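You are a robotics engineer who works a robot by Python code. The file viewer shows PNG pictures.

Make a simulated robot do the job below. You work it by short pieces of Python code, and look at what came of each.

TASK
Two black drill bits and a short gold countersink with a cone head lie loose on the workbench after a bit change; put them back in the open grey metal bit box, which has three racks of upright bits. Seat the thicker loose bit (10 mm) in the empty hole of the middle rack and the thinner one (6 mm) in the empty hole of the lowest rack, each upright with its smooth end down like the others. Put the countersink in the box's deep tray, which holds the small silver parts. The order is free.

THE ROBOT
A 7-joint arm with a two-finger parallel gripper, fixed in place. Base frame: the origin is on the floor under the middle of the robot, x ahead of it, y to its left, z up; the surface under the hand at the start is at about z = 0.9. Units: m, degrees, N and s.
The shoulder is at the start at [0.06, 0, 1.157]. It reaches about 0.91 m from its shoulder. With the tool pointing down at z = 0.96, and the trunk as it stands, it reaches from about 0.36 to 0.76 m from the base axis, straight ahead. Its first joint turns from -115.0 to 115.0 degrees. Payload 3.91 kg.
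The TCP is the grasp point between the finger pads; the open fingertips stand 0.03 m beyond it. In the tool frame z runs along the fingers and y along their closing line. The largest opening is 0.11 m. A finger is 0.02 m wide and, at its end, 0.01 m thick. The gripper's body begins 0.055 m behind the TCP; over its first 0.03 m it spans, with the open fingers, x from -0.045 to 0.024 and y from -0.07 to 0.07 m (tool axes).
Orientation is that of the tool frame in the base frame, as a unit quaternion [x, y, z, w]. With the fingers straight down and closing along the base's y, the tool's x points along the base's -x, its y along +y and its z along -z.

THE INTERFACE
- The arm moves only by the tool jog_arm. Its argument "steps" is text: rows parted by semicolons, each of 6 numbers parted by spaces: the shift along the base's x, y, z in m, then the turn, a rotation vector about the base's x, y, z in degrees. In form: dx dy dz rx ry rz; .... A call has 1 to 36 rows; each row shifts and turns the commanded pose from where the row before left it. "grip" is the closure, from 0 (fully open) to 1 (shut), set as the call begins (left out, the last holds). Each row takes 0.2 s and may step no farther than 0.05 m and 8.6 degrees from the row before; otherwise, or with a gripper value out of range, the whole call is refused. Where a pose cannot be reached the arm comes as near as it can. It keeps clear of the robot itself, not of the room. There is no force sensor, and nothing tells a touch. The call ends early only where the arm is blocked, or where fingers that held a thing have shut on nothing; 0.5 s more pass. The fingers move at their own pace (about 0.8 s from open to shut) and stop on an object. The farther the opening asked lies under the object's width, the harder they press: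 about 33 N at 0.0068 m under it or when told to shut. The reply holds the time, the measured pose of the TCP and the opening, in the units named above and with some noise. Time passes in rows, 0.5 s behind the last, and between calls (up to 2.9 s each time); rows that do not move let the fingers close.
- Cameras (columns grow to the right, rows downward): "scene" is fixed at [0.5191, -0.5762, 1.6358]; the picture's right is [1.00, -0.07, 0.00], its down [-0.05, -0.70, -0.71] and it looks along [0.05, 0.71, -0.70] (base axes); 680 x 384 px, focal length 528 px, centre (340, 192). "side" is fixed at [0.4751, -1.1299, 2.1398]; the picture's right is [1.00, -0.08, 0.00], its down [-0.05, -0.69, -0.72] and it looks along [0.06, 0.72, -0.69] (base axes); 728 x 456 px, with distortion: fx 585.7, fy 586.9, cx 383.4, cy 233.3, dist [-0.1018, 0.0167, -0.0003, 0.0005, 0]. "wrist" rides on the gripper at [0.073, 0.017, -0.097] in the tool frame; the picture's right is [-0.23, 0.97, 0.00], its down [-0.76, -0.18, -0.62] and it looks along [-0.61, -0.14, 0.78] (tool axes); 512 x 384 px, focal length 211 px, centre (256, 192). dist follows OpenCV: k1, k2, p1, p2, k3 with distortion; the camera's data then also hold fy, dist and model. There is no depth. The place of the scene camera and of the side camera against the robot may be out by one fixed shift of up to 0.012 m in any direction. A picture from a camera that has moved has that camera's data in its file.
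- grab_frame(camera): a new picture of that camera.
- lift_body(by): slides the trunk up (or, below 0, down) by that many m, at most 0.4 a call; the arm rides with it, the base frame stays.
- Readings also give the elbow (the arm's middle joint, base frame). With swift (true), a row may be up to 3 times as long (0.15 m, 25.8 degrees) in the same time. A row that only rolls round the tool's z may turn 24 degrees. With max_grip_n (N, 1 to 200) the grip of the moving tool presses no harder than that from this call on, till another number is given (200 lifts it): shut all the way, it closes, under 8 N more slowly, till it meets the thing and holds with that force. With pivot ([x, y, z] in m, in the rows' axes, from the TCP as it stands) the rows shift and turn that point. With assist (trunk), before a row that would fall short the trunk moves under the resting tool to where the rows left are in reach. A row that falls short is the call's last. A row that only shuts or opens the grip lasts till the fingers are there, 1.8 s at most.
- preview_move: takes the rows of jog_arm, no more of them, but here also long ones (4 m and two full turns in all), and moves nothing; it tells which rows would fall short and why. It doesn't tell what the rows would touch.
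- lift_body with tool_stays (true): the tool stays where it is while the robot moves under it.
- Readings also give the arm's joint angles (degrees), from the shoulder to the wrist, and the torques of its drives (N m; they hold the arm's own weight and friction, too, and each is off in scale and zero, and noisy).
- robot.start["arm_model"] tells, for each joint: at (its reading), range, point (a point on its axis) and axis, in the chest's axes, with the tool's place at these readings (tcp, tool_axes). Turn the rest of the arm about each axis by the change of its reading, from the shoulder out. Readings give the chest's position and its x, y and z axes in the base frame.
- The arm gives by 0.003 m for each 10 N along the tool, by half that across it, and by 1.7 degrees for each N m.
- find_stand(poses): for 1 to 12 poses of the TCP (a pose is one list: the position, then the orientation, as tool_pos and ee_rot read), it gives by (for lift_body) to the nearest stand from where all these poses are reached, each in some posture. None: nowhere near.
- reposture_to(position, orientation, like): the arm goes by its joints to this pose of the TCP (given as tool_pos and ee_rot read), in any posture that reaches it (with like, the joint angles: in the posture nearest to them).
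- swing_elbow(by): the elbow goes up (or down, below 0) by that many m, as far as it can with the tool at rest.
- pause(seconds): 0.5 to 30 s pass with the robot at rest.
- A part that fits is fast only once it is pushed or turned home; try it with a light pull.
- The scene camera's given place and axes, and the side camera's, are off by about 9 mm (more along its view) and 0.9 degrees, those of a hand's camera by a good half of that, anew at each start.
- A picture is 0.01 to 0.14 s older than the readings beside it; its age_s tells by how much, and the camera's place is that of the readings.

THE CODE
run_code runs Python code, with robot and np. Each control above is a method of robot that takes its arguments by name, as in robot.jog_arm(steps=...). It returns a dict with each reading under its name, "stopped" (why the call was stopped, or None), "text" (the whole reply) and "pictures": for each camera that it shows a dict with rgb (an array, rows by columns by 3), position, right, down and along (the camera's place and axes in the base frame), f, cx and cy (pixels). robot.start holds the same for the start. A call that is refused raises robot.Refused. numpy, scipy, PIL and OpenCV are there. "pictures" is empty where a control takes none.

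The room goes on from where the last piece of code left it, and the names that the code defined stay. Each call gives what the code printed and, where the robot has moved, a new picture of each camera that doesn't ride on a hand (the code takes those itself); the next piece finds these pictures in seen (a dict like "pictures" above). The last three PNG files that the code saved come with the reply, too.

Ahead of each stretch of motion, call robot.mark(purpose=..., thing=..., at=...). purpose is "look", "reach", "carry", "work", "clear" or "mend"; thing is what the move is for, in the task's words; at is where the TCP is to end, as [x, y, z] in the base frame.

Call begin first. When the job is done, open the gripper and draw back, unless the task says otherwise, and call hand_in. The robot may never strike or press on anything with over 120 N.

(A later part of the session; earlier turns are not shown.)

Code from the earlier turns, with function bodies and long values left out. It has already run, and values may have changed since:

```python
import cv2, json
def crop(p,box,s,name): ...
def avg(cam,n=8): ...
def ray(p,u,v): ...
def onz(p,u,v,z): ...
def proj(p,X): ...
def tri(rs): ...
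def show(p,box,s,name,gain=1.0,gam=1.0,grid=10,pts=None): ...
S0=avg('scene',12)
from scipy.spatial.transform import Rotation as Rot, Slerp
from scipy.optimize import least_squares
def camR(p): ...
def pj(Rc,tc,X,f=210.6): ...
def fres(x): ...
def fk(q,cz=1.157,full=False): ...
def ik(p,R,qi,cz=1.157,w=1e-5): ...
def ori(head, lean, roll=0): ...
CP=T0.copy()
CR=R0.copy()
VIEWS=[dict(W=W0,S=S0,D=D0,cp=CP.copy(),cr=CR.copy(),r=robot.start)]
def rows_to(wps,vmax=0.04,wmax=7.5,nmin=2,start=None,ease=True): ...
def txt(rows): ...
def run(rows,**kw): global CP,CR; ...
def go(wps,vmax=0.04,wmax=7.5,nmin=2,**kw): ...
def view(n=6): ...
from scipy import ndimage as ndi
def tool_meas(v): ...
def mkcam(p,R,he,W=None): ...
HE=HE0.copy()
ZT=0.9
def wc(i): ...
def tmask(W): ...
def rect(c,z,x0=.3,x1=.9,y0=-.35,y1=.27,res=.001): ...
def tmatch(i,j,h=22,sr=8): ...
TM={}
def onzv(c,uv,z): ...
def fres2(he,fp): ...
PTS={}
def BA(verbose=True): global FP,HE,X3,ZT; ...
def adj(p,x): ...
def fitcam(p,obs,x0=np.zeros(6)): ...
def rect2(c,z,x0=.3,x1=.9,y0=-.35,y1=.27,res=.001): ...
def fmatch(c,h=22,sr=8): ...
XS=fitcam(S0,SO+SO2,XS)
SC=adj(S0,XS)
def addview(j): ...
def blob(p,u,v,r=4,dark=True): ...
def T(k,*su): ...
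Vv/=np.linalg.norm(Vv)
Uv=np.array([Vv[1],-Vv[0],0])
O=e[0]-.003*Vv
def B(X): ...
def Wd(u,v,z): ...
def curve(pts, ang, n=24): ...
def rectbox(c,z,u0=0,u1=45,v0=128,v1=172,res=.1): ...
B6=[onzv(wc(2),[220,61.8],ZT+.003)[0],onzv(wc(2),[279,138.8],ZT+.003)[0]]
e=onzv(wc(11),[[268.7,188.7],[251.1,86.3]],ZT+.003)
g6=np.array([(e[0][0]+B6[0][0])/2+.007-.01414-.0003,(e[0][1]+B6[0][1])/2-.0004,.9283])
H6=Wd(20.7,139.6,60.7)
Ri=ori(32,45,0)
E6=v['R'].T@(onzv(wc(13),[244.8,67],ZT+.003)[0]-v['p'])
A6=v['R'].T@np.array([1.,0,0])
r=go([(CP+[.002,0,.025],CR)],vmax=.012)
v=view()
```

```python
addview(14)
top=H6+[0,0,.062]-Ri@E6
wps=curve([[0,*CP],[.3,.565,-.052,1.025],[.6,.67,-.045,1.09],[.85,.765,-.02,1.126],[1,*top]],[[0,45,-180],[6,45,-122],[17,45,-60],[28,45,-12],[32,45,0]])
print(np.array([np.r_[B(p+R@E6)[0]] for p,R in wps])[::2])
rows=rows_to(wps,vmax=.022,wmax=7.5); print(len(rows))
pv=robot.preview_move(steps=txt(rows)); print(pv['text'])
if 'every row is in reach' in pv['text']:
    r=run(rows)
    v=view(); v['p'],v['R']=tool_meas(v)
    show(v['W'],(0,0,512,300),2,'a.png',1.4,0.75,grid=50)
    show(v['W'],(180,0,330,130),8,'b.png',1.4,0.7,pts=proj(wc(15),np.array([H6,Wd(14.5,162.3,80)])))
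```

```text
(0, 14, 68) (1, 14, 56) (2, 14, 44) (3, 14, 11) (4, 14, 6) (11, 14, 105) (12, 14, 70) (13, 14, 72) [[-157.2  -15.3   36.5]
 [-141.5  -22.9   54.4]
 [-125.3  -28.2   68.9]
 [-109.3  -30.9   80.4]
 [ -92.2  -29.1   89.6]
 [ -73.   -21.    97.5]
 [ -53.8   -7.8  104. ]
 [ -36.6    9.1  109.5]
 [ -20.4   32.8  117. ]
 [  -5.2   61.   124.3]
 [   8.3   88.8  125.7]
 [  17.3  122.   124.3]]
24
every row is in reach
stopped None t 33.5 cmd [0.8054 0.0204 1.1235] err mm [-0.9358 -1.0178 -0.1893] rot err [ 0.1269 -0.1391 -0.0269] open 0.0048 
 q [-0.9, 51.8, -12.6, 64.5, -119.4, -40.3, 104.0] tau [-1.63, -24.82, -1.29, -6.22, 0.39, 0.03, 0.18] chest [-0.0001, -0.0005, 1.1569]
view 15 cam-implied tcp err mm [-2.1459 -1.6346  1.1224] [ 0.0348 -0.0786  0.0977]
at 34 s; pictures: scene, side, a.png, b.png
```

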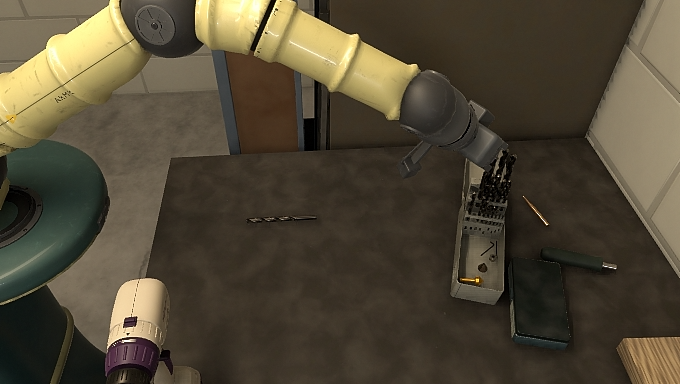

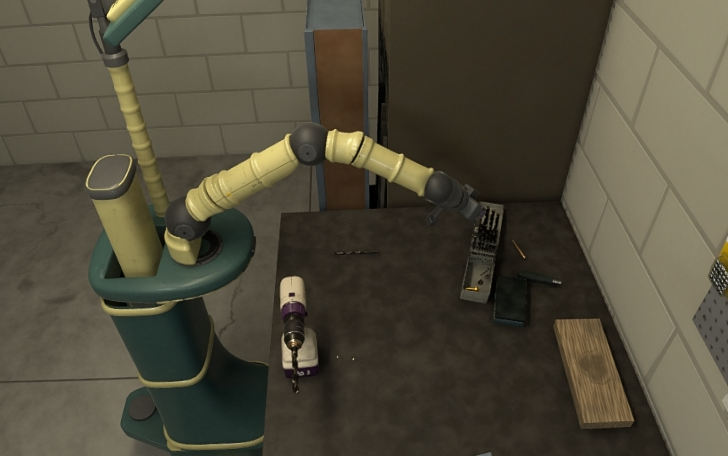

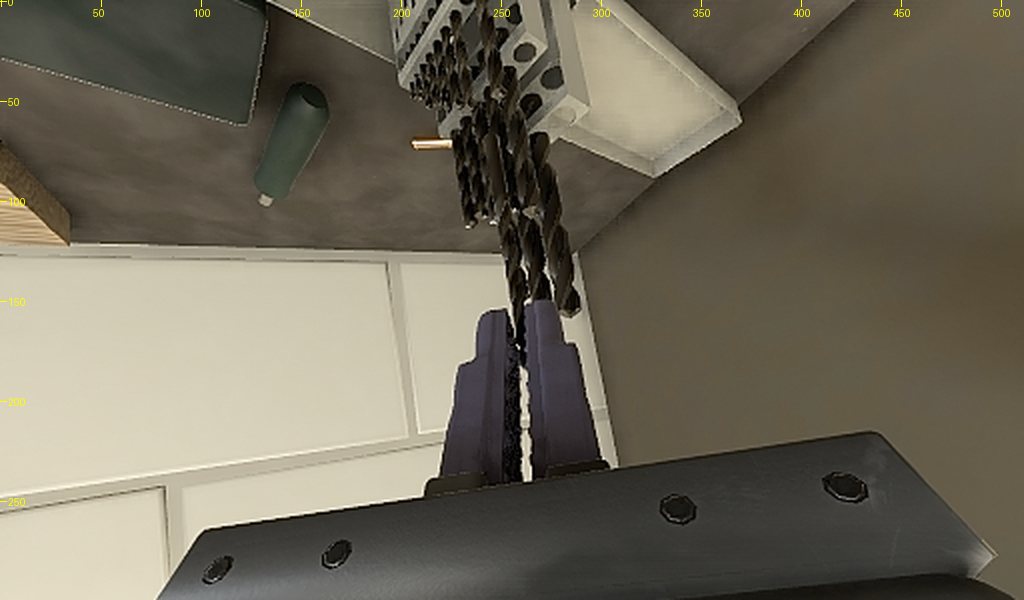

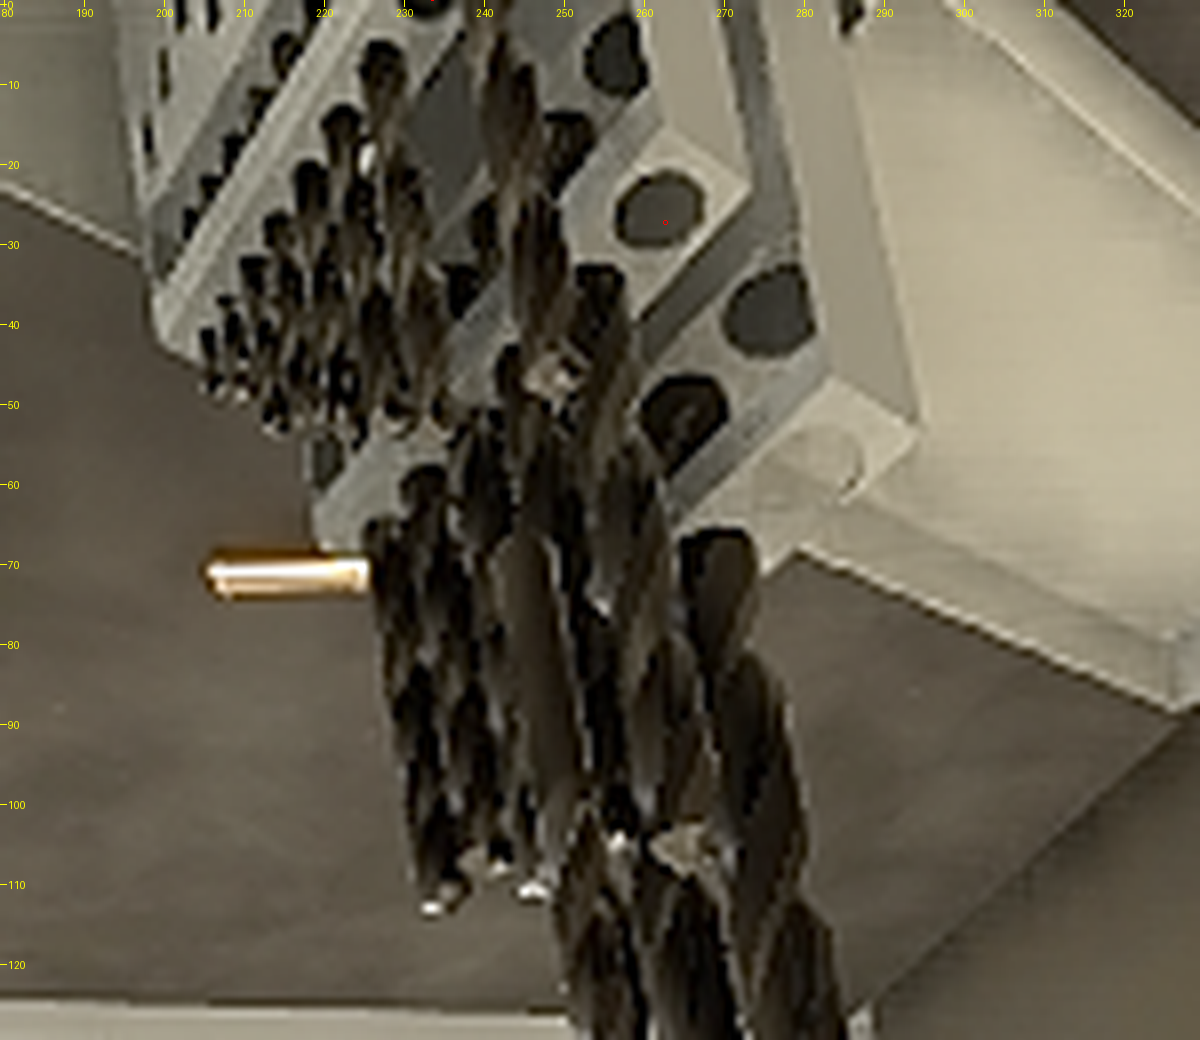

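```python
show(VIEWS[15]['W'],(190,0,300,70),12,'a.png',1.4,0.8,grid=5)
show(VIEWS[9]['W'],(370,20,512,180),8,'b.png',1.4,0.8)
```

```text
at 34 s; pictures: a.png, b.png
```

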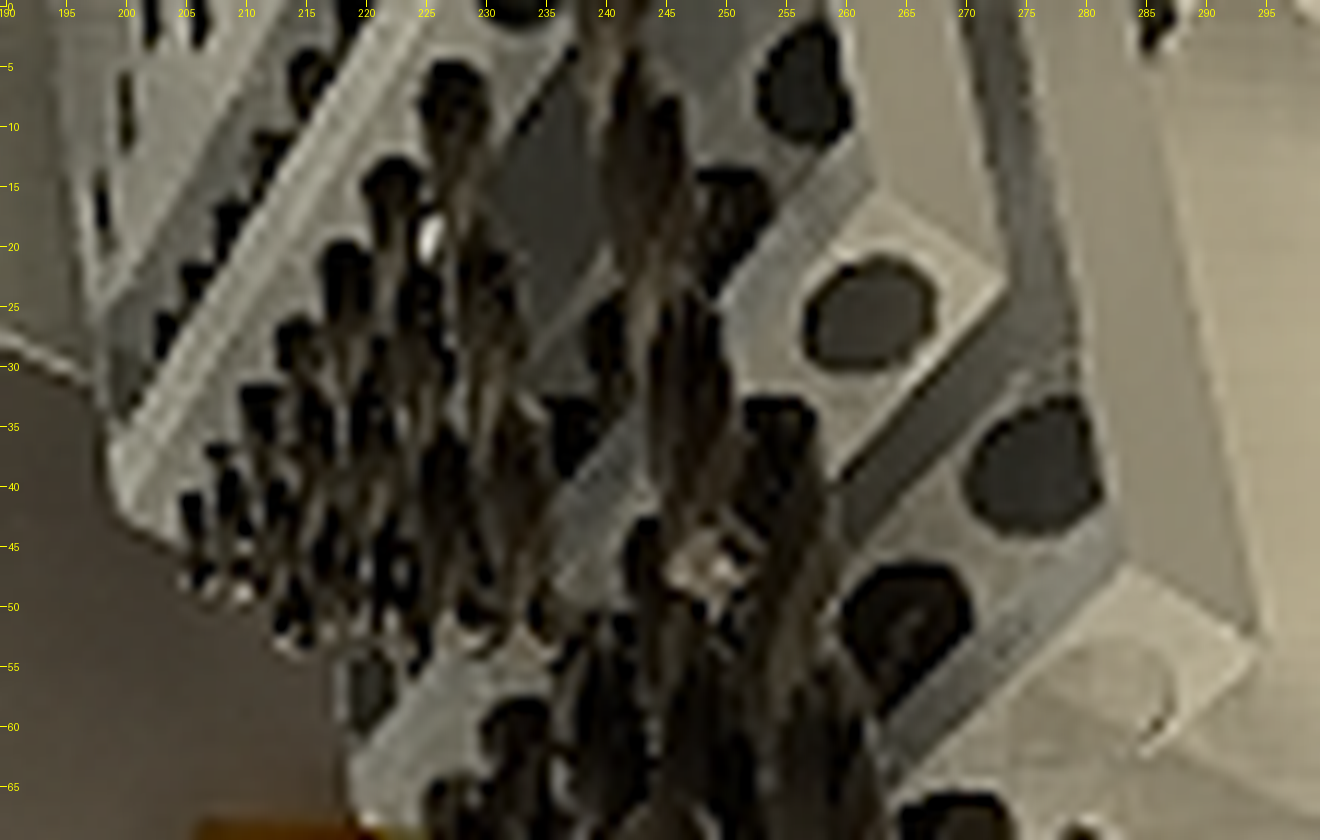

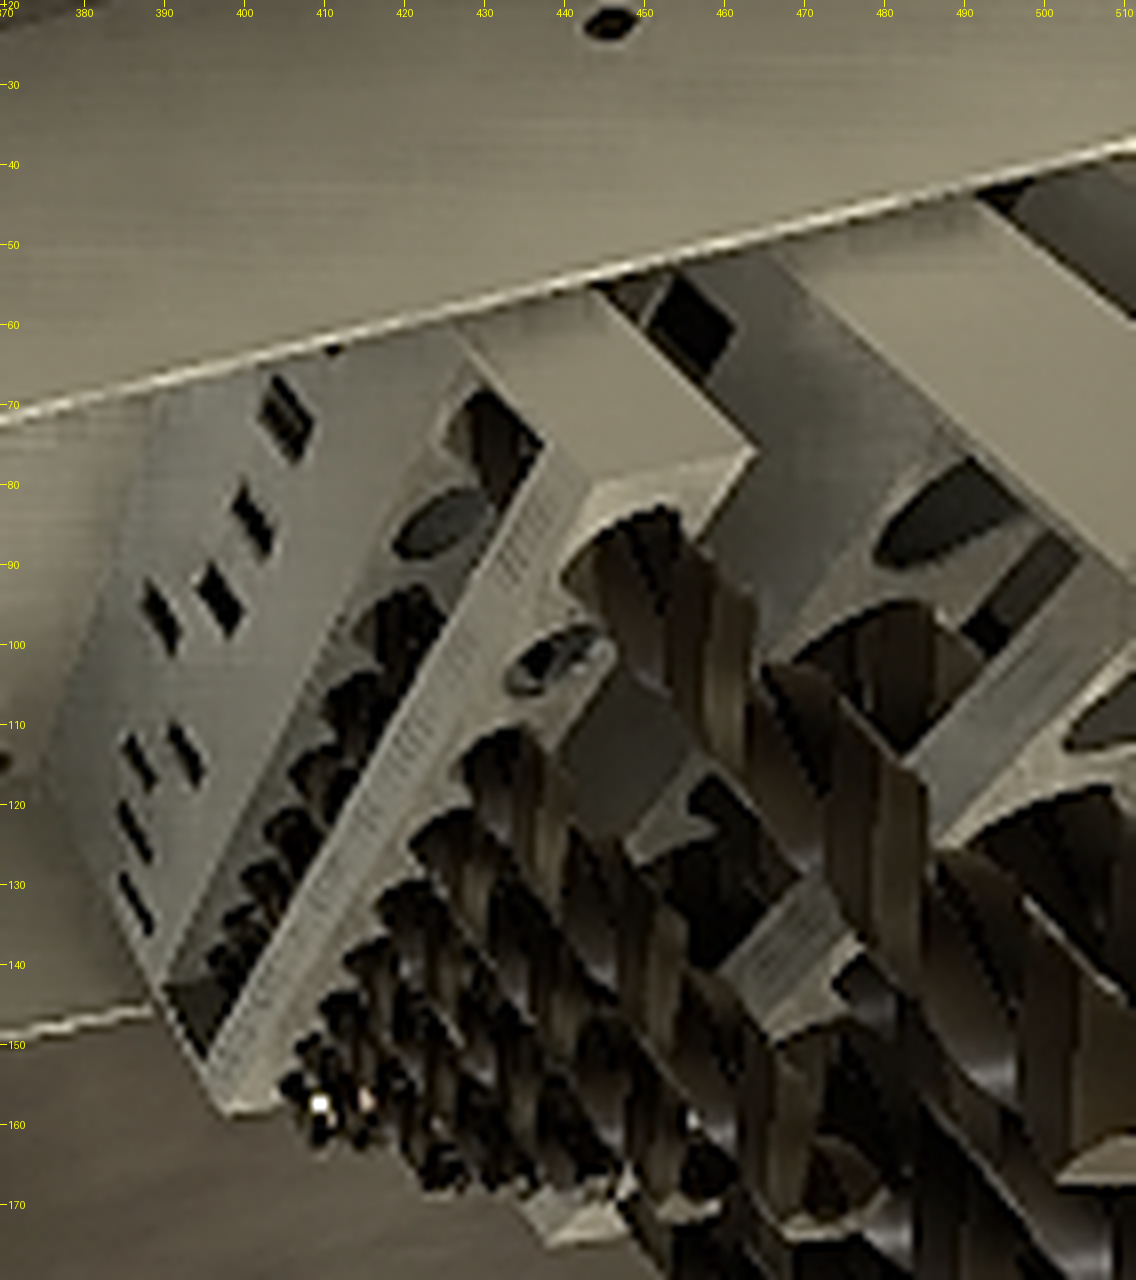

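```python
PTS['rivet']+=[(9,445.6,22.3)];PTS['h6']+=[(9,439.3,101.9)];PTS['h6b']+=[(9,425,84.8)];PTS['r1c']+=[(9,464.3,75.7)];PTS['r1d']+=[(9,437.8,74.6)]
PTS['t65']+=[(15,248.7,46.5)];PTS.pop('h10l');PTS.pop('h10b');PTS.pop('t55')
PTS.update(r2c=[(15,273.3,23),(5,505.8,140.5)],r2a=[(15,262.4,15.3),(5,486.7,143.7),(6,505,105)],h10=[(15,261.8,25.6),(5,488.7,149.2)],
 r1e=[(15,199.6,42),(5,406,178.2),(6,393.5,161.5),(9,397.8,159.2)],r2e=[(15,219.3,67),(5,436,191.3),(6,430,177.8),(9,438,175.5)],
 w9=[(15,198,16.5),(5,397.6,157.8),(6,383.4,136),(9,386.5,132.4)],w8=[(15,199.9,8.7),(5,397.7,151.2),(6,383.4,127.6),(9,386.4,123.5)])
import time; t=time.time(); BA(False); print(time.time()-t)
def rep(i):
    v=VIEWS[i]; print('view',i,'vs cmd',((v['p']-v['cp'])*1e3).round(2),np.degrees(Rot.from_matrix(v['R']@v['cr'].T).as_rotvec()).round(2))
    for k in PTS:
        if any(o[0]==i for o in PTS[k]): print(' ',k,B(X3[k])[0],[(o[0],*(proj(wc(o[0]),X3[k])[0]-o[1:]).round(1).tolist()) for o in PTS[k]])
rep(15); v=VIEWS[15]; print('end',B(v['p']+v['R']@E6),'hole',B(X3['h6']),B(X3['h6b']),proj(SC,X3['h6']),proj(wc(15),X3['h6']))
```

```text
HE [ 0.3156 -0.2188  0.0278] [ 2.4186 -2.3627 -1.2945] ZT 0.8997 +-0.0006 FP [-0.4008  0.7773  0.1103] cost 270.523992179166 3187
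4.646695852279663
view 15 vs cmd [-1.25 -1.2   0.4 ] [ 0.06 -0.06  0.03]
  t65 [ 11.7 137.2 112.3] [(5, 0.1, -0.3), (6, 0.2, 0.1), (15, -0.5, 0.1)]
  r2c [  6.8 167.9  79.4] [(15, 0.3, -0.0), (5, -0.1, 0.1)]
  r2a [  6.7 154.7  79.8] [(15, 0.0, -0.0), (5, 0.2, 0.1), (6, -0.2, -0.0)]
  h10 [ 13.2 160.1  80.5] [(15, 0.3, -0.0), (5, -0.2, 0.1)]
  r1e [ 70.9 133.1  61.9] [(15, -0.1, 0.1), (5, 0.4, -0.2), (6, -0.1, 0.0), (9, -0.1, 0.0)]
  r2e [ 70.2 151.8  82.1] [(15, -0.0, -0.0), (5, -0.4, -0.1), (6, 0.3, 0.1), (9, 0.0, 0.0)]
  w9 [ 67.  133.1  37. ] [(15, -0.0, -0.0), (5, 0.0, -0.1), (6, -0.1, 0.0), (9, 0.1, 0.1)]
  w8 [ 63.7 134.4  30.5] [(15, 0.0, -0.0), (5, -0.1, -0.1), (6, 0.0, 0.0), (9, 0.1, 0.1)]
end [[ 19.9 138.2 123.1]] hole [[ 23.3 141.4  57.9]] [[ 22.2 140.1  42.7]] [[475.0685 214.0004]] [[233.3167   0.6759]]
at 34 s; pictures: none, as the robot has not moved
```

```python
def smatch(c,i,h=22,sr=8):
    Bq=rect2(c,ZT); out=[]; ci=wc(i); A,ma,xs,ys=rect(ci,ZT)
    for y in range(h+sr,len(ys)-h-sr,25):
        for x in range(h+sr,len(xs)-h-sr,25):
            if ma[y-h:y+h+1,x-h:x+h+1].mean()<.995: continue
            C=cv2.matchTemplate(Bq[y-h-sr:y+h+sr+1,x-h-sr:x+h+sr+1],A[y-h:y+h+1,x-h:x+h+1],cv2.TM_CCOEFF_NORMED); a,b=np.unravel_index(C.argmax(),C.shape)
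            if C.max()<.75 or a in(0,2*sr) or b in(0,2*sr): continue
            da=(C[a-1,b]-C[a+1,b])/2/(C[a-1,b]-2*C[a,b]+C[a+1,b]); db=(C[a,b-1]-C[a,b+1])/2/(C[a,b-1]-2*C[a,b]+C[a,b+1])
            out.append(np.r_[proj(ci,[xs[x],ys[y],ZT])[0],proj(c,[xs[x]+(b+db-sr)*.001,ys[y]+(a+da-sr)*.001,ZT])[0]])
    return np.array(out)
for i in(0,1,2,3,7,11):
    m=smatch(SC,i); print(len(m),end=' ')
    if len(m)>3: TM[i,-1]=m
_wc=wc
def wc(i): return adj(S0,XS) if i==-1 else mkcam(VIEWS[i]['p'],VIEWS[i]['R'],HE,VIEWS[i]['W'])
sb=lambda u,v:(-1,*blob(S0,round(u),round(v),2))
PTS.update(w2=[(6,404.8,79.5),(9,405.2,72),sb(470.4,227.5)],w4=[(5,407.8,131.8),(6,395.1,100.5),(9,397,94.6),sb(479.5,228.5)],
 w5=[(5,401.3,132.2),(6,388,102.3),(9,389.4,96.7),sb(482.5,232.3)],w6=[(5,403.4,144.7),(6,389.8,118.3),(9,392.6,113.8),sb(488,228.5)],
 w7=[(5,398,144.6),(6,384,119.2),(9,386.8,114.8),sb(491,231.5)])
PTS['w8']+=[(-1,494.5,230.6)];PTS['w9']+=[(-1,498.1,229.5)];PTS['h6']+=[(-1,473.7,213.3)];PTS['t65']+=[(-1,473.5,192.6)];PTS['collar']+=[(-1,492.6,256.1)]
def cons(X):
    b={k:((x-O)@np.c_[Uv,Vv,[0,0,1]])*1e3 for k,x in X.items()}; o=[]
    def same(ks,a,s=.2): v=np.array([b[k][a] for k in ks if k in b]); o.extend((v-v.mean())/s)
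    same(['r1c','r1e','h6','r1a'],2);same(['r2c','r2a','h10','r2e'],2);same(['r1c','r1d','r2c','r2a','r1a'],0);same(['h6','h6b'],0);same(['h6','h6b'],1,.3)
    same(['r1d','r1e','r1a','w2','w4','w5','w6','w7','w8','w9'],1,.4);same(['r2a','r2e'],1,.4)
    o.append((b['h10'][1]-(b['r2a'][1]+b['r2c'][1])/2)/.2);o.append((b['h6'][1]-(b['r1d'][1]+b['r1c'][1])/2)/.25)
    return np.array(o)
def BA(verbose=False):
    global HE,ZT,FP,X3,XS,SC,COV
    n=len(VIEWS); M=[tool_meas(v) for v in VIEWS]; names=list(PTS)
    for v,m in zip(VIEWS,M):
        if 'p' not in v: v['p'],v['R']=m
    Xi=[tri([ray(wc(i),u,v) for i,u,v in PTS[k]])[0] for k in names]
    def un(x):
        d=x[16:16+6*n].reshape(n,6); Rs=Rot.from_rotvec(d[:,3:]).as_matrix(); return [(M[i][0]+d[i,:3],Rs[i]@M[i][1]) for i in range(n)],d
    def f(x):
        ps,d=un(x); cs=[mkcam(p,R,x[:6]) for p,R in ps]+[adj(S0,x[10:16])]
        o=[fres2(x[:6],x[7:10])/.4,x[:3]/.006,x[3:6]/.003,x[7:10]/[.0006,.0004,.0004],x[10:16]/.012,(d[:,:3]/.0007).ravel(),(d[:,3:]/.002).ravel()]
        for (i,j),m in TM.items():
            e=(onzv(cs[i],m[:,:2],x[6])-onzv(cs[j],m[:,2:],x[6]))[:,:2].ravel()/.0006; o.append(np.sign(e)*np.sqrt(np.log1p(e*e)))
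        X=dict(zip(names,x[16+6*n:].reshape(-1,3))); o.append(cons(X))
        for k in names:
            for i,u,v in PTS[k]: o.append((proj(cs[i],X[k])[0]-[u,v])/.35)
        return np.concatenate(o)
    r=least_squares(f,np.r_[HE,ZT,0,0,0,XS,np.zeros(6*n),np.ravel(Xi)],x_scale=.001)
    COV=np.linalg.inv(r.jac.T@r.jac); HE=r.x[:6];ZT=r.x[6];FP=r.x[7:10];XS=r.x[10:16];SC=adj(S0,XS)
    for v,(p,R) in zip(VIEWS,un(r.x)[0]): v['p'],v['R']=p,R
    X3=dict(zip(names,r.x[16+6*n:].reshape(-1,3)))
    print('HE',np.degrees(HE[:3]),HE[3:]*1e3,'ZT %.4f'%ZT,'cost',r.cost,len(r.fun))
BA(); 
for k in PTS: print(k,B(X3[k])[0],[(o[0],*(proj(wc(o[0]),X3[k])[0]-o[1:]).round(1).tolist()) for o in PTS[k]])
def end6():
    v=VIEWS[13]; return v['R'].T@(onzv(wc(13),[244.8,67],ZT+.003)[0]-v['p'])
E6=end6(); v=VIEWS[15]; print('vs cmd',(v['p']-v['cp'])*1e3,'end',B(v['p']+v['R']@E6),E6)
```

```text
167 115 55 22 6 85 HE [ 0.3287 -0.219   0.0208] [ 2.4334 -2.3598 -1.4401] ZT 0.8998 cost 379.04187776189565 4169
rivet [  0.5 152.   19.9] [(5, -0.1, 0.2), (6, -0.2, -0.0), (9, 0.3, -0.1)]
ribA [ 0.1 16.2  8.4] [(3, 0.0, 0.3), (5, -0.2, -0.1), (6, 0.1, -0.1), (9, 0.1, 0.0), (10, 0.0, -0.0)]
ribB [ 0.3 54.6  8.3] [(3, 0.1, -0.2), (4, -0.0, 0.1), (5, 0.2, -0.1), (6, -0.6, 0.2), (9, -0.2, 0.1), (10, 0.5, -0.1)]
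ribC [ 2.  16.2 30.4] [(3, 0.3, -0.2), (5, -0.5, 0.3), (6, -0.2, -0.1), (9, 0.3, -0.0), (10, 0.0, -0.1)]
ribD [ 1.8 53.9 30.5] [(3, -0.2, 0.0), (6, 0.8, -0.2), (9, -0.0, -0.1), (10, -0.4, 0.3)]
collar [64.  86.5 17. ] [(3, -0.0, -0.0), (5, 0.1, -0.0), (6, 0.1, -0.1), (9, -0.2, -0.0), (10, 0.0, 0.1), (-1, 0.1, -0.0)]
screw [59.4 82.7 12.8] [(3, 0.0, -0.0), (5, 0.2, 0.0), (6, -0.0, -0.0), (9, -0.1, 0.2), (10, -0.0, -0.2)]
h6 [ 20.3 138.6  60.7] [(5, 0.3, 0.1), (6, 0.2, 0.1), (9, -0.3, 0.0), (-1, -0.1, 0.2)]
h6b [ 20.4 138.5  44.5] [(5, -0.0, 0.1), (6, 0.1, -0.2), (9, -0.0, 0.1)]
r1c [  5.8 143.4  60.7] [(5, 0.0, -0.1), (6, -0.2, 0.2), (9, 0.1, -0.0)]
r1d [  5.9 133.7  55.2] [(5, 0.3, 0.0), (6, -0.1, -0.1), (9, -0.0, 0.0)]
t65 [ 11.2 136.7 112.7] [(5, 0.1, -0.4), (6, 0.2, 0.2), (15, -0.6, -0.2), (-1, 0.4, -0.1)]
spk [-37.4  41.3  -1.6] [(3, -0.0, 0.2), (4, 0.0, -0.1)]
r2c [  5.9 166.6  80.6] [(15, 0.2, -0.3), (5, 0.0, 0.4)]
r2a [  5.9 153.7  80.7] [(15, -0.0, -0.4), (5, 0.2, 0.2), (6, -0.1, 0.2)]
h10 [ 13.1 160.1  80.7] [(15, 0.3, 0.2), (5, -0.1, -0.0)]
r1e [ 72.3 134.   60.8] [(15, -0.0, 0.4), (5, 0.2, -0.5), (6, -0.2, -0.1), (9, -0.1, -0.1)]
r2e [ 72.2 153.4  80.8] [(15, 0.1, 0.6), (5, -0.5, -0.4), (6, 0.1, -0.1), (9, 0.1, -0.2)]
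w9 [ 68.  133.8  36. ] [(15, 0.1, 0.3), (5, -0.1, -0.3), (6, -0.1, 0.0), (9, 0.1, 0.0), (-1, -0.2, -0.0)]
w8 [ 63.2 134.1  31. ] [(15, 0.1, -0.3), (5, -0.1, -0.1), (6, 0.1, 0.2), (9, 0.1, 0.2), (-1, 0.1, 0.1)]
w2 [ 20.7 134.1  28.3] [(6, -0.2, -0.1), (9, 0.1, 0.1), (-1, -0.1, -0.1)]
w4 [ 37.  134.   29.2] [(5, -0.1, 0.3), (6, 0.2, -0.2), (9, -0.1, -0.0), (-1, -0.0, 0.1)]
w5 [ 43.9 133.9  22.1] [(5, 0.1, 0.2), (6, -0.2, -0.2), (9, 0.2, -0.0), (-1, 0.1, 0.0)]
w6 [ 51.  134.   33.1] [(5, -0.1, 0.0), (6, 0.2, 0.1), (9, -0.1, -0.1), (-1, -0.1, 0.1)]
w7 [ 57.4 134.1  26.8] [(5, 0.1, 0.1), (6, 0.0, 0.0), (9, -0.1, -0.0), (-1, -0.1, 0.1)]
vs cmd [-1.6093 -1.282   0.5604] end [[ 19.5 137.9 123.5]] [0.053  0.0002 0.0893]
at 34 s; pictures: none, as the robot has not moved
```

```python
r=go([(Wd(20.7,139.0,67.7)-Ri@E6,Ri)],vmax=.014)
v=view(10); v['p'],v['R']=tool_meas(v)
show(v['W'],(195,10,305,110),11,'a.png',1.4,0.8,grid=5,pts=proj(wc(16),np.array(list(X3.values()))))
print({k:proj(wc(16),X3[k])[0].round(1).tolist() for k in X3})
```

```text
stopped None t 35.6 cmd [0.8055 0.02   1.0684] err mm [-1.3969  0.9052  0.644 ] rot err [ 0.1865 -0.122   0.1171] open 0.0048 
 q [1.2, 55.3, -8.1, 67.4, -115.8, -34.9, 96.5] tau [-1.18, -25.47, -1.11, -5.74, 0.4, 0.01, 0.26] chest [0.0, -0.0005, 1.1569]
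view 16 cam-implied tcp err mm [-1.2495  0.3872  0.8647] [ 0.1657 -0.1799  0.1807]
{'rivet': [262.7, 0.5], 'ribA': [-20.1, -243.1], 'ribB': [110.3, -135.5], 'ribC': [-18.3, -188.2], 'ribD': [111.5, -95.5], 'collar': [148.9, 20.9], 'screw': [144.7, 8.9], 'h6': [241.9, 58.2], 'h6b': [238.6, 39.8], 'r1c': [258.7, 47.6], 'r1d': [247.3, 35.3], 't65': [258.8, 114.5], 'spk': [71.9, -368.8], 'r2c': [284.0, 81.7], 'r2a': [272.9, 76.6], 'h10': [272.1, 84.5], 'r1e': [205.5, 93.4], 'r2e': [225.8, 117.0], 'w9': [203.9, 66.7], 'w8': [205.9, 58.7], 'w2': [230.7, 19.4], 'w4': [220.1, 35.9], 'w5': [214.7, 34.6], 'w6': [212.6, 51.6], 'w7': [208.2, 50.3]}
at 36 s; pictures: scene, side, a.png
```

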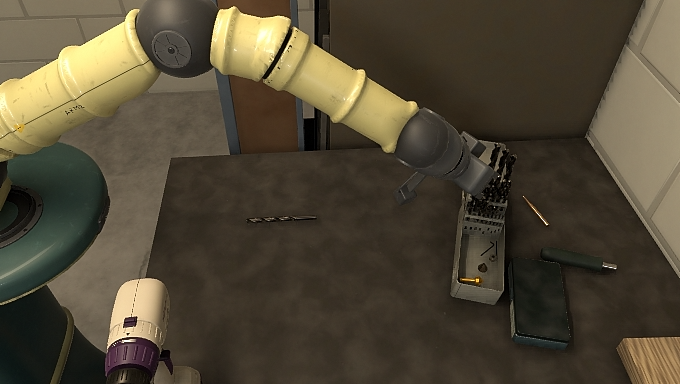

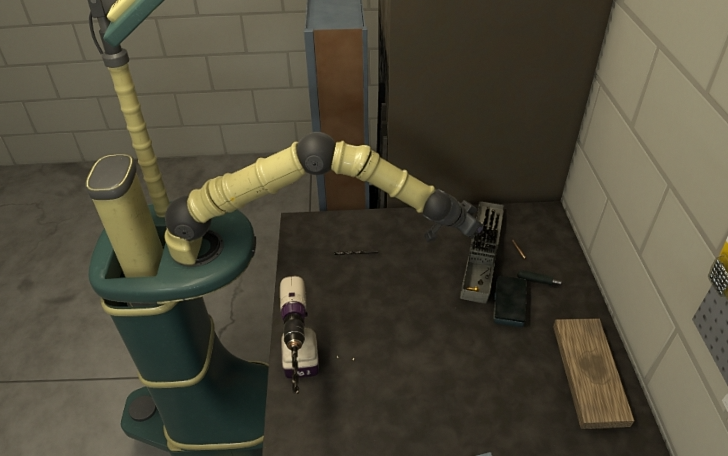

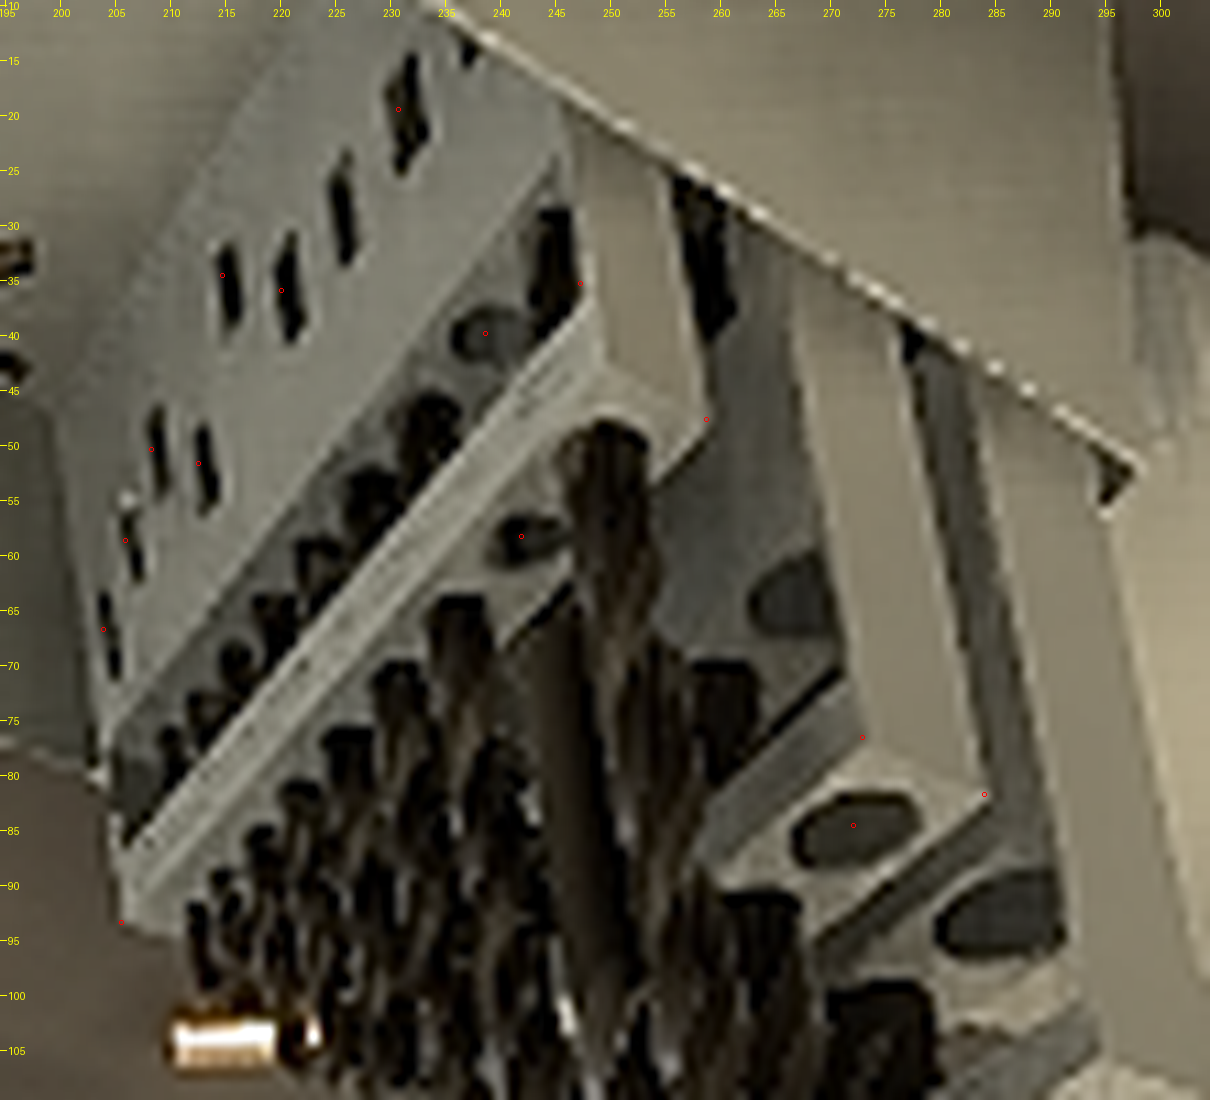

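```python
def add(i,**k):
    for n,uv in k.items(): PTS.setdefault(n,[]).append((i,*uv))
add(16,h6=(242.4,58.6),h6b=(239.2,39.8),r1c=(258.9,48.4),r1d=(248.1,36.4),r2c=(284.3,82.1),r2a=(273.2,76.8),h10=(272.3,84.9),r1e=(205.8,93.6),w9=(204.5,67.3),w8=(206.6,59),w2=(231.5,19.8),w4=(220.8,35.9),w5=(215.4,35.2),w6=(213.2,52.2),w7=(208.9,50.4))
BA(); rep(16); E6=end6(); v=VIEWS[16]; print('end',B(v['p']+v['R']@E6),'axis',v['R']@A6,E6)
# precise centre line of the bit from the picture against the bench
g=VIEWS[14]['W']['rgbf'].mean(2)
np.set_printoptions(linewidth=200)
print(g[63:72,238:253].round(0)); print(g[[80,90],238:256].round(0))
print(VIEWS[16]['W']['rgbf'].mean(2)[54:72,236:253].round(0))
E=v['p']+v['R']@E6
circ=lambda c,r:[c+r*np.array([np.cos(a),np.sin(a),0]) for a in np.linspace(0,6.283,17)]
show(v['W'],(228,45,268,85),26,'a.png',2.2,0.7,grid=5,pts=proj(wc(16),np.array(circ(E,.003)+circ(X3['h6'],.003))))
show(v['S'],(458,195,498,235),22,'b.png',1.6,0.7,grid=5,pts=proj(SC,np.array([E,E+[0,0,.02],X3['h6']])))
```

```text
HE [ 0.334  -0.2174  0.0117] [ 2.4633 -2.3608 -1.5549] ZT 0.8999 cost 384.0754689971201 4205
view 16 vs cmd [-1.28  0.17  0.6 ] [ 0.08 -0.13  0.11]
  h6 [ 20.2 138.6  60.8] [(5, 0.3, 0.1), (6, 0.2, 0.1), (9, -0.3, -0.0), (-1, -0.1, 0.2), (16, 0.0, 0.1)]
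  h6b [ 20.3 138.5  44.5] [(5, -0.1, -0.0), (6, 0.1, -0.3), (9, -0.1, -0.0), (16, -0.0, 0.4)]
  r1c [  5.8 143.5  60.8] [(5, 0.0, -0.0), (6, -0.2, 0.3), (9, 0.1, 0.1), (16, 0.3, -0.2)]
  r1d [  5.9 133.8  55.3] [(5, 0.4, 0.1), (6, 0.0, -0.0), (9, 0.1, 0.1), (16, -0.2, -0.4)]
  r2c [  5.8 166.7  80.7] [(15, 0.2, -0.3), (5, -0.0, 0.4), (16, 0.1, -0.0)]
  r2a [  5.8 153.8  80.7] [(15, -0.0, -0.4), (5, 0.2, 0.1), (6, -0.1, 0.2), (16, 0.1, 0.2)]
  h10 [ 13.1 160.2  80.7] [(15, 0.3, 0.2), (5, -0.2, -0.0), (16, 0.1, 0.0)]
  r1e [ 72.2 134.   60.9] [(15, -0.0, 0.4), (5, 0.1, -0.4), (6, -0.3, -0.1), (9, -0.1, -0.1), (16, 0.2, -0.0)]
  w9 [ 68.  133.9  36.1] [(15, 0.1, 0.3), (5, -0.1, -0.3), (6, -0.1, 0.1), (9, 0.2, 0.1), (-1, -0.1, -0.0), (16, -0.0, -0.2)]
  w8 [ 63.1 134.2  31. ] [(15, 0.1, -0.3), (5, -0.1, -0.1), (6, 0.1, 0.2), (9, 0.1, 0.2), (-1, 0.1, 0.1), (16, -0.1, -0.0)]
  w2 [ 20.6 134.1  28.4] [(6, -0.2, -0.1), (9, 0.1, 0.0), (-1, -0.2, -0.1), (16, -0.2, 0.1)]
  w4 [ 36.8 134.   29.3] [(5, -0.1, 0.2), (6, 0.2, -0.3), (9, -0.1, -0.1), (-1, -0.1, 0.1), (16, -0.1, 0.3)]
  w5 [ 43.9 134.   22.2] [(5, 0.1, 0.2), (6, -0.2, -0.1), (9, 0.2, 0.0), (-1, 0.1, -0.0), (16, -0.1, -0.1)]
  w6 [ 51.  134.1  33.2] [(5, -0.1, 0.1), (6, 0.2, 0.1), (9, -0.1, -0.0), (-1, -0.0, 0.1), (16, -0.0, -0.2)]
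  w7 [ 57.3 134.1  26.9] [(5, 0.1, 0.0), (6, 0.0, -0.0), (9, -0.1, -0.1), (-1, -0.1, 0.1), (16, -0.1, 0.2)]
end [[ 19.5 138.9  68.4]] axis [ 0.0038  0.0031 -1.    ] [0.0531 0.0002 0.0892]
[[46. 45. 45. 45. 45. 45. 45. 46. 45. 46. 47. 46. 46. 46. 45.]
 [46. 46. 46. 45. 45. 46. 46. 46. 46. 47. 46. 45. 46. 46. 46.]
 [46. 46. 46. 46. 47. 49. 51. 51. 52. 50. 48. 46. 45. 46. 46.]
 [47. 47. 47. 48. 53. 41. 32. 30. 21. 38. 50. 48. 46. 46. 47.]
 [48. 48. 48. 53. 27. 10. 23. 28. 28. 32. 34. 49. 46. 48. 48.]
 [49. 48. 49. 53.  7. 17. 26. 28. 29. 30. 35. 51. 47. 48. 49.]
 [49. 49. 52. 37. 14. 19. 25. 29. 29. 29. 30. 61. 48. 48. 50.]
 [50. 50. 52. 46. 20. 18. 25. 28. 28. 28. 33. 41. 52. 50. 50.]
 [50. 50. 50. 62. 25. 17. 24. 27. 28. 26. 28. 37. 54. 51. 51.]]
[[47. 48. 47. 49. 56. 32. 14. 21. 26. 27. 26. 23. 20. 58. 44. 44. 45. 46.]
 [48. 49. 48. 49. 49. 50. 60.  7. 12. 23. 27. 26. 24. 22. 19. 47. 43. 43.]]
[[74. 77. 88. 93. 66. 44. 56. 47. 58. 69. 22.  3.  6.  7.  1.  4.  0.]
 [88. 87. 91. 78. 48. 53. 55. 56. 51. 58. 19.  4.  8.  8.  2.  2.  6.]
 [80. 90. 89. 60. 66. 39. 36. 33. 59. 60. 33.  5.  7. 10.  6.  2.  6.]
 [87. 84. 50. 61. 26.  0.  0. 10.  6. 10. 39. 10. 11. 12.  0.  6.  6.]
 [92. 60. 59. 42.  6.  0.  5. 15. 10. 17. 16. 13. 13. 14.  5.  8.  6.]
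 [65. 63. 57. 37. 16.  0.  9. 15.  9.  8. 19. 14. 15. 15.  7.  8.  4.]
 [57. 62. 55. 22. 15.  0.  0.  9. 10. 29. 67. 14. 17. 17.  7.  7.  4.]
 [60. 64. 55. 35. 21. 10. 19. 35. 49. 58. 75. 15. 20. 22.  8.  8.  5.]
 [65. 66. 67. 60. 52. 53. 53. 52. 56. 69. 41. 27. 25.  7. 10.  5. 17.]
 [63. 67. 60. 55. 54. 58. 53. 54. 55. 37.  0. 27. 33. 10. 11.  6. 17.]
 [ 0.  0.  0. 44. 55. 53. 45. 51. 63.  0.  7. 30. 44. 10. 10. 13. 17.]
 [ 4.  0.  0. 34. 48. 57. 63. 58.  0.  6. 17.  1. 37. 12. 10. 21. 15.]
 [ 6.  0.  0. 22. 50. 60. 58.  0.  1.  9.  9.  5. 22. 14. 15. 28. 16.]
 [ 6.  0.  2.  5. 65. 55.  7. 22. 15.  9.  5.  2. 16. 17. 15. 25. 19.]
 [ 8.  4.  2.  0. 57. 11. 26. 16. 13. 10.  5.  1. 13. 16. 33. 26. 25.]
 [11.  4.  3.  4. 21. 16. 28. 17. 14. 10.  5.  1. 11. 17. 33. 31. 20.]
 [11.  6.  2. 11. 22. 31. 19. 18. 14. 10.  5.  1. 11. 17. 36. 37.  5.]
 [ 7.  8.  4. 11. 17. 30. 21. 19. 14. 10.  5.  2.  7. 27. 33. 35.  0.]]
at 36 s; pictures: a.png, b.png
```

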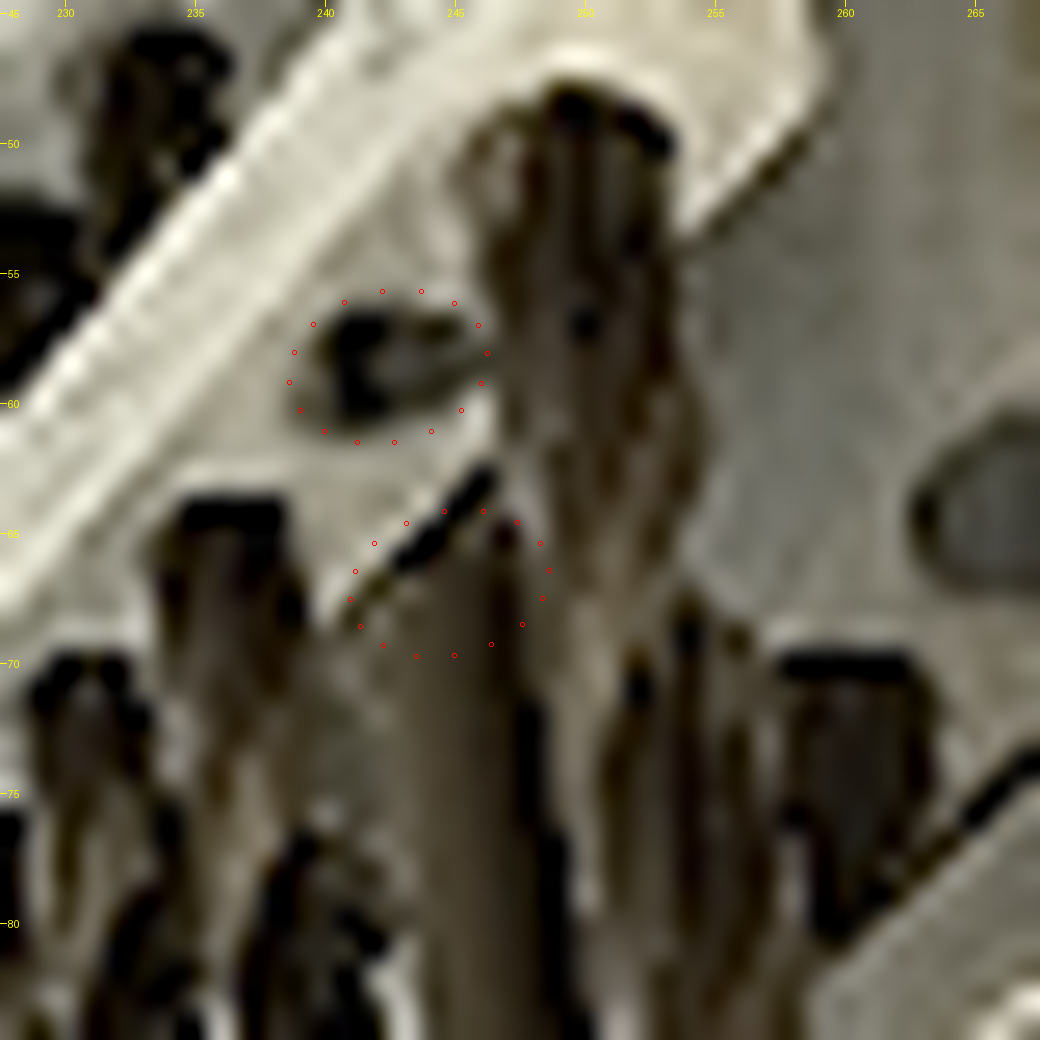

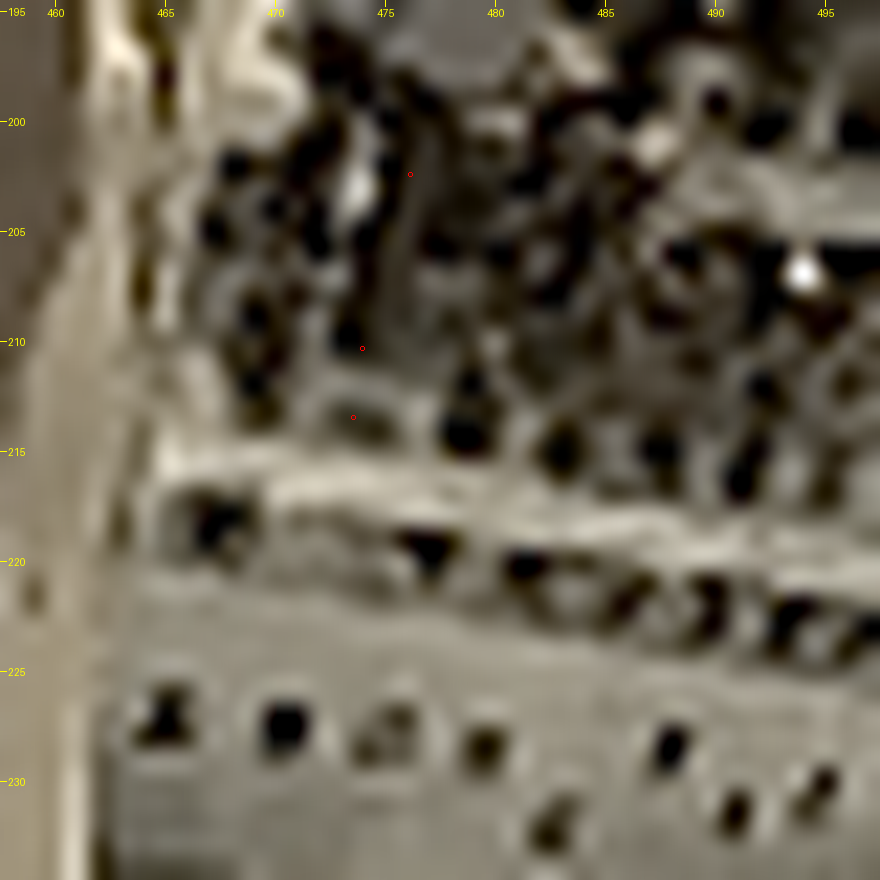

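```python
def dB(u,v,z): return np.r_[(Uv*u+Vv*v+[0,0,z])/1e3,0,0,0]
def track(i,j,names,h=5,sr=3):
    # carry landmarks from view i to the nearby view j by patch matching
    VIEWS[j]['p'],VIEWS[j]['R']=tool_meas(VIEWS[j]); A=VIEWS[i]['W']['rgbf'].mean(2).astype(np.float32);Bq=VIEWS[j]['W']['rgbf'].mean(2).astype(np.float32)
    A=ndi.gaussian_filter(A,.7);Bq=ndi.gaussian_filter(Bq,.7)
    for k in names:
        o=[o for o in PTS[k] if o[0]==i]
        if not o: continue
        q=proj(wc(j),X3[k])[0]
        C=cv2.matchTemplate(cv2.getRectSubPix(Bq,(2*(h+sr)+1,)*2,tuple(map(float,q))),cv2.getRectSubPix(A,(2*h+1,)*2,tuple(map(float,o[0][1:]))),cv2.TM_CCOEFF_NORMED); a,b=np.unravel_index(C.argmax(),C.shape)
        if C.max()<.85 or a in(0,2*sr) or b in(0,2*sr): print('lost',k); continue
        da=(C[a-1,b]-C[a+1,b])/2/(C[a-1,b]-2*C[a,b]+C[a+1,b]); db=(C[a,b-1]-C[a,b+1])/2/(C[a,b-1]-2*C[a,b]+C[a,b+1])
        PTS[k].append((j,q[0]+b+db-sr,q[1]+a+da-sr))
LM=['h6b','r1c','r1d','r2c','r2a','h10','r1e','w2','w4','w5','w6','w7','w8','w9']
r=run([dB(.7,-.35,-4),dB(0,0,-3)])
v=view(10); track(16,17,LM); BA(); E6=end6(); E=v['p']+v['R']@E6; print('end',B(E),'hole',B(X3['h6']),(v['p']-v['cp'])*1e3)
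show(v['W'],(228,45,268,85),26,'a.png',2.2,0.7,grid=5,pts=proj(wc(17),np.array([E,X3['h6']])))
show(v['S'],(458,195,498,235),22,'b.png',1.6,0.7,grid=5,pts=proj(SC,np.array([E,E+[0,0,.02],X3['h6']])))
```

```text
stopped None t 37.2 cmd [0.8061 0.0194 1.0614] err mm [-2.5537  2.7551  1.044 ] rot err [ 0.0422 -0.2277 -0.1102] open 0.0037 
 q [1.4, 55.7, -7.7, 67.8, -115.0, -34.1, 95.5] tau [-0.99, -24.25, -1.25, -5.17, 0.36, -0.03, 0.25] chest [-0.0004, -0.0005, 1.1569]
view 17 cam-implied tcp err mm [-2.5863 -0.3307  1.3711] [ 0.0671 -0.0723  0.0055]
lost w7
HE [ 0.338  -0.2153  0.0079] [ 2.4665 -2.3664 -1.5914] ZT 0.9000 cost 389.17711277897104 4237
end [[ 19.3 138.5  62. ]] hole [[ 20.2 138.7  60.8]] [-2.0193  0.6571  1.1707]
at 38 s; pictures: scene, side, a.png, b.png
```

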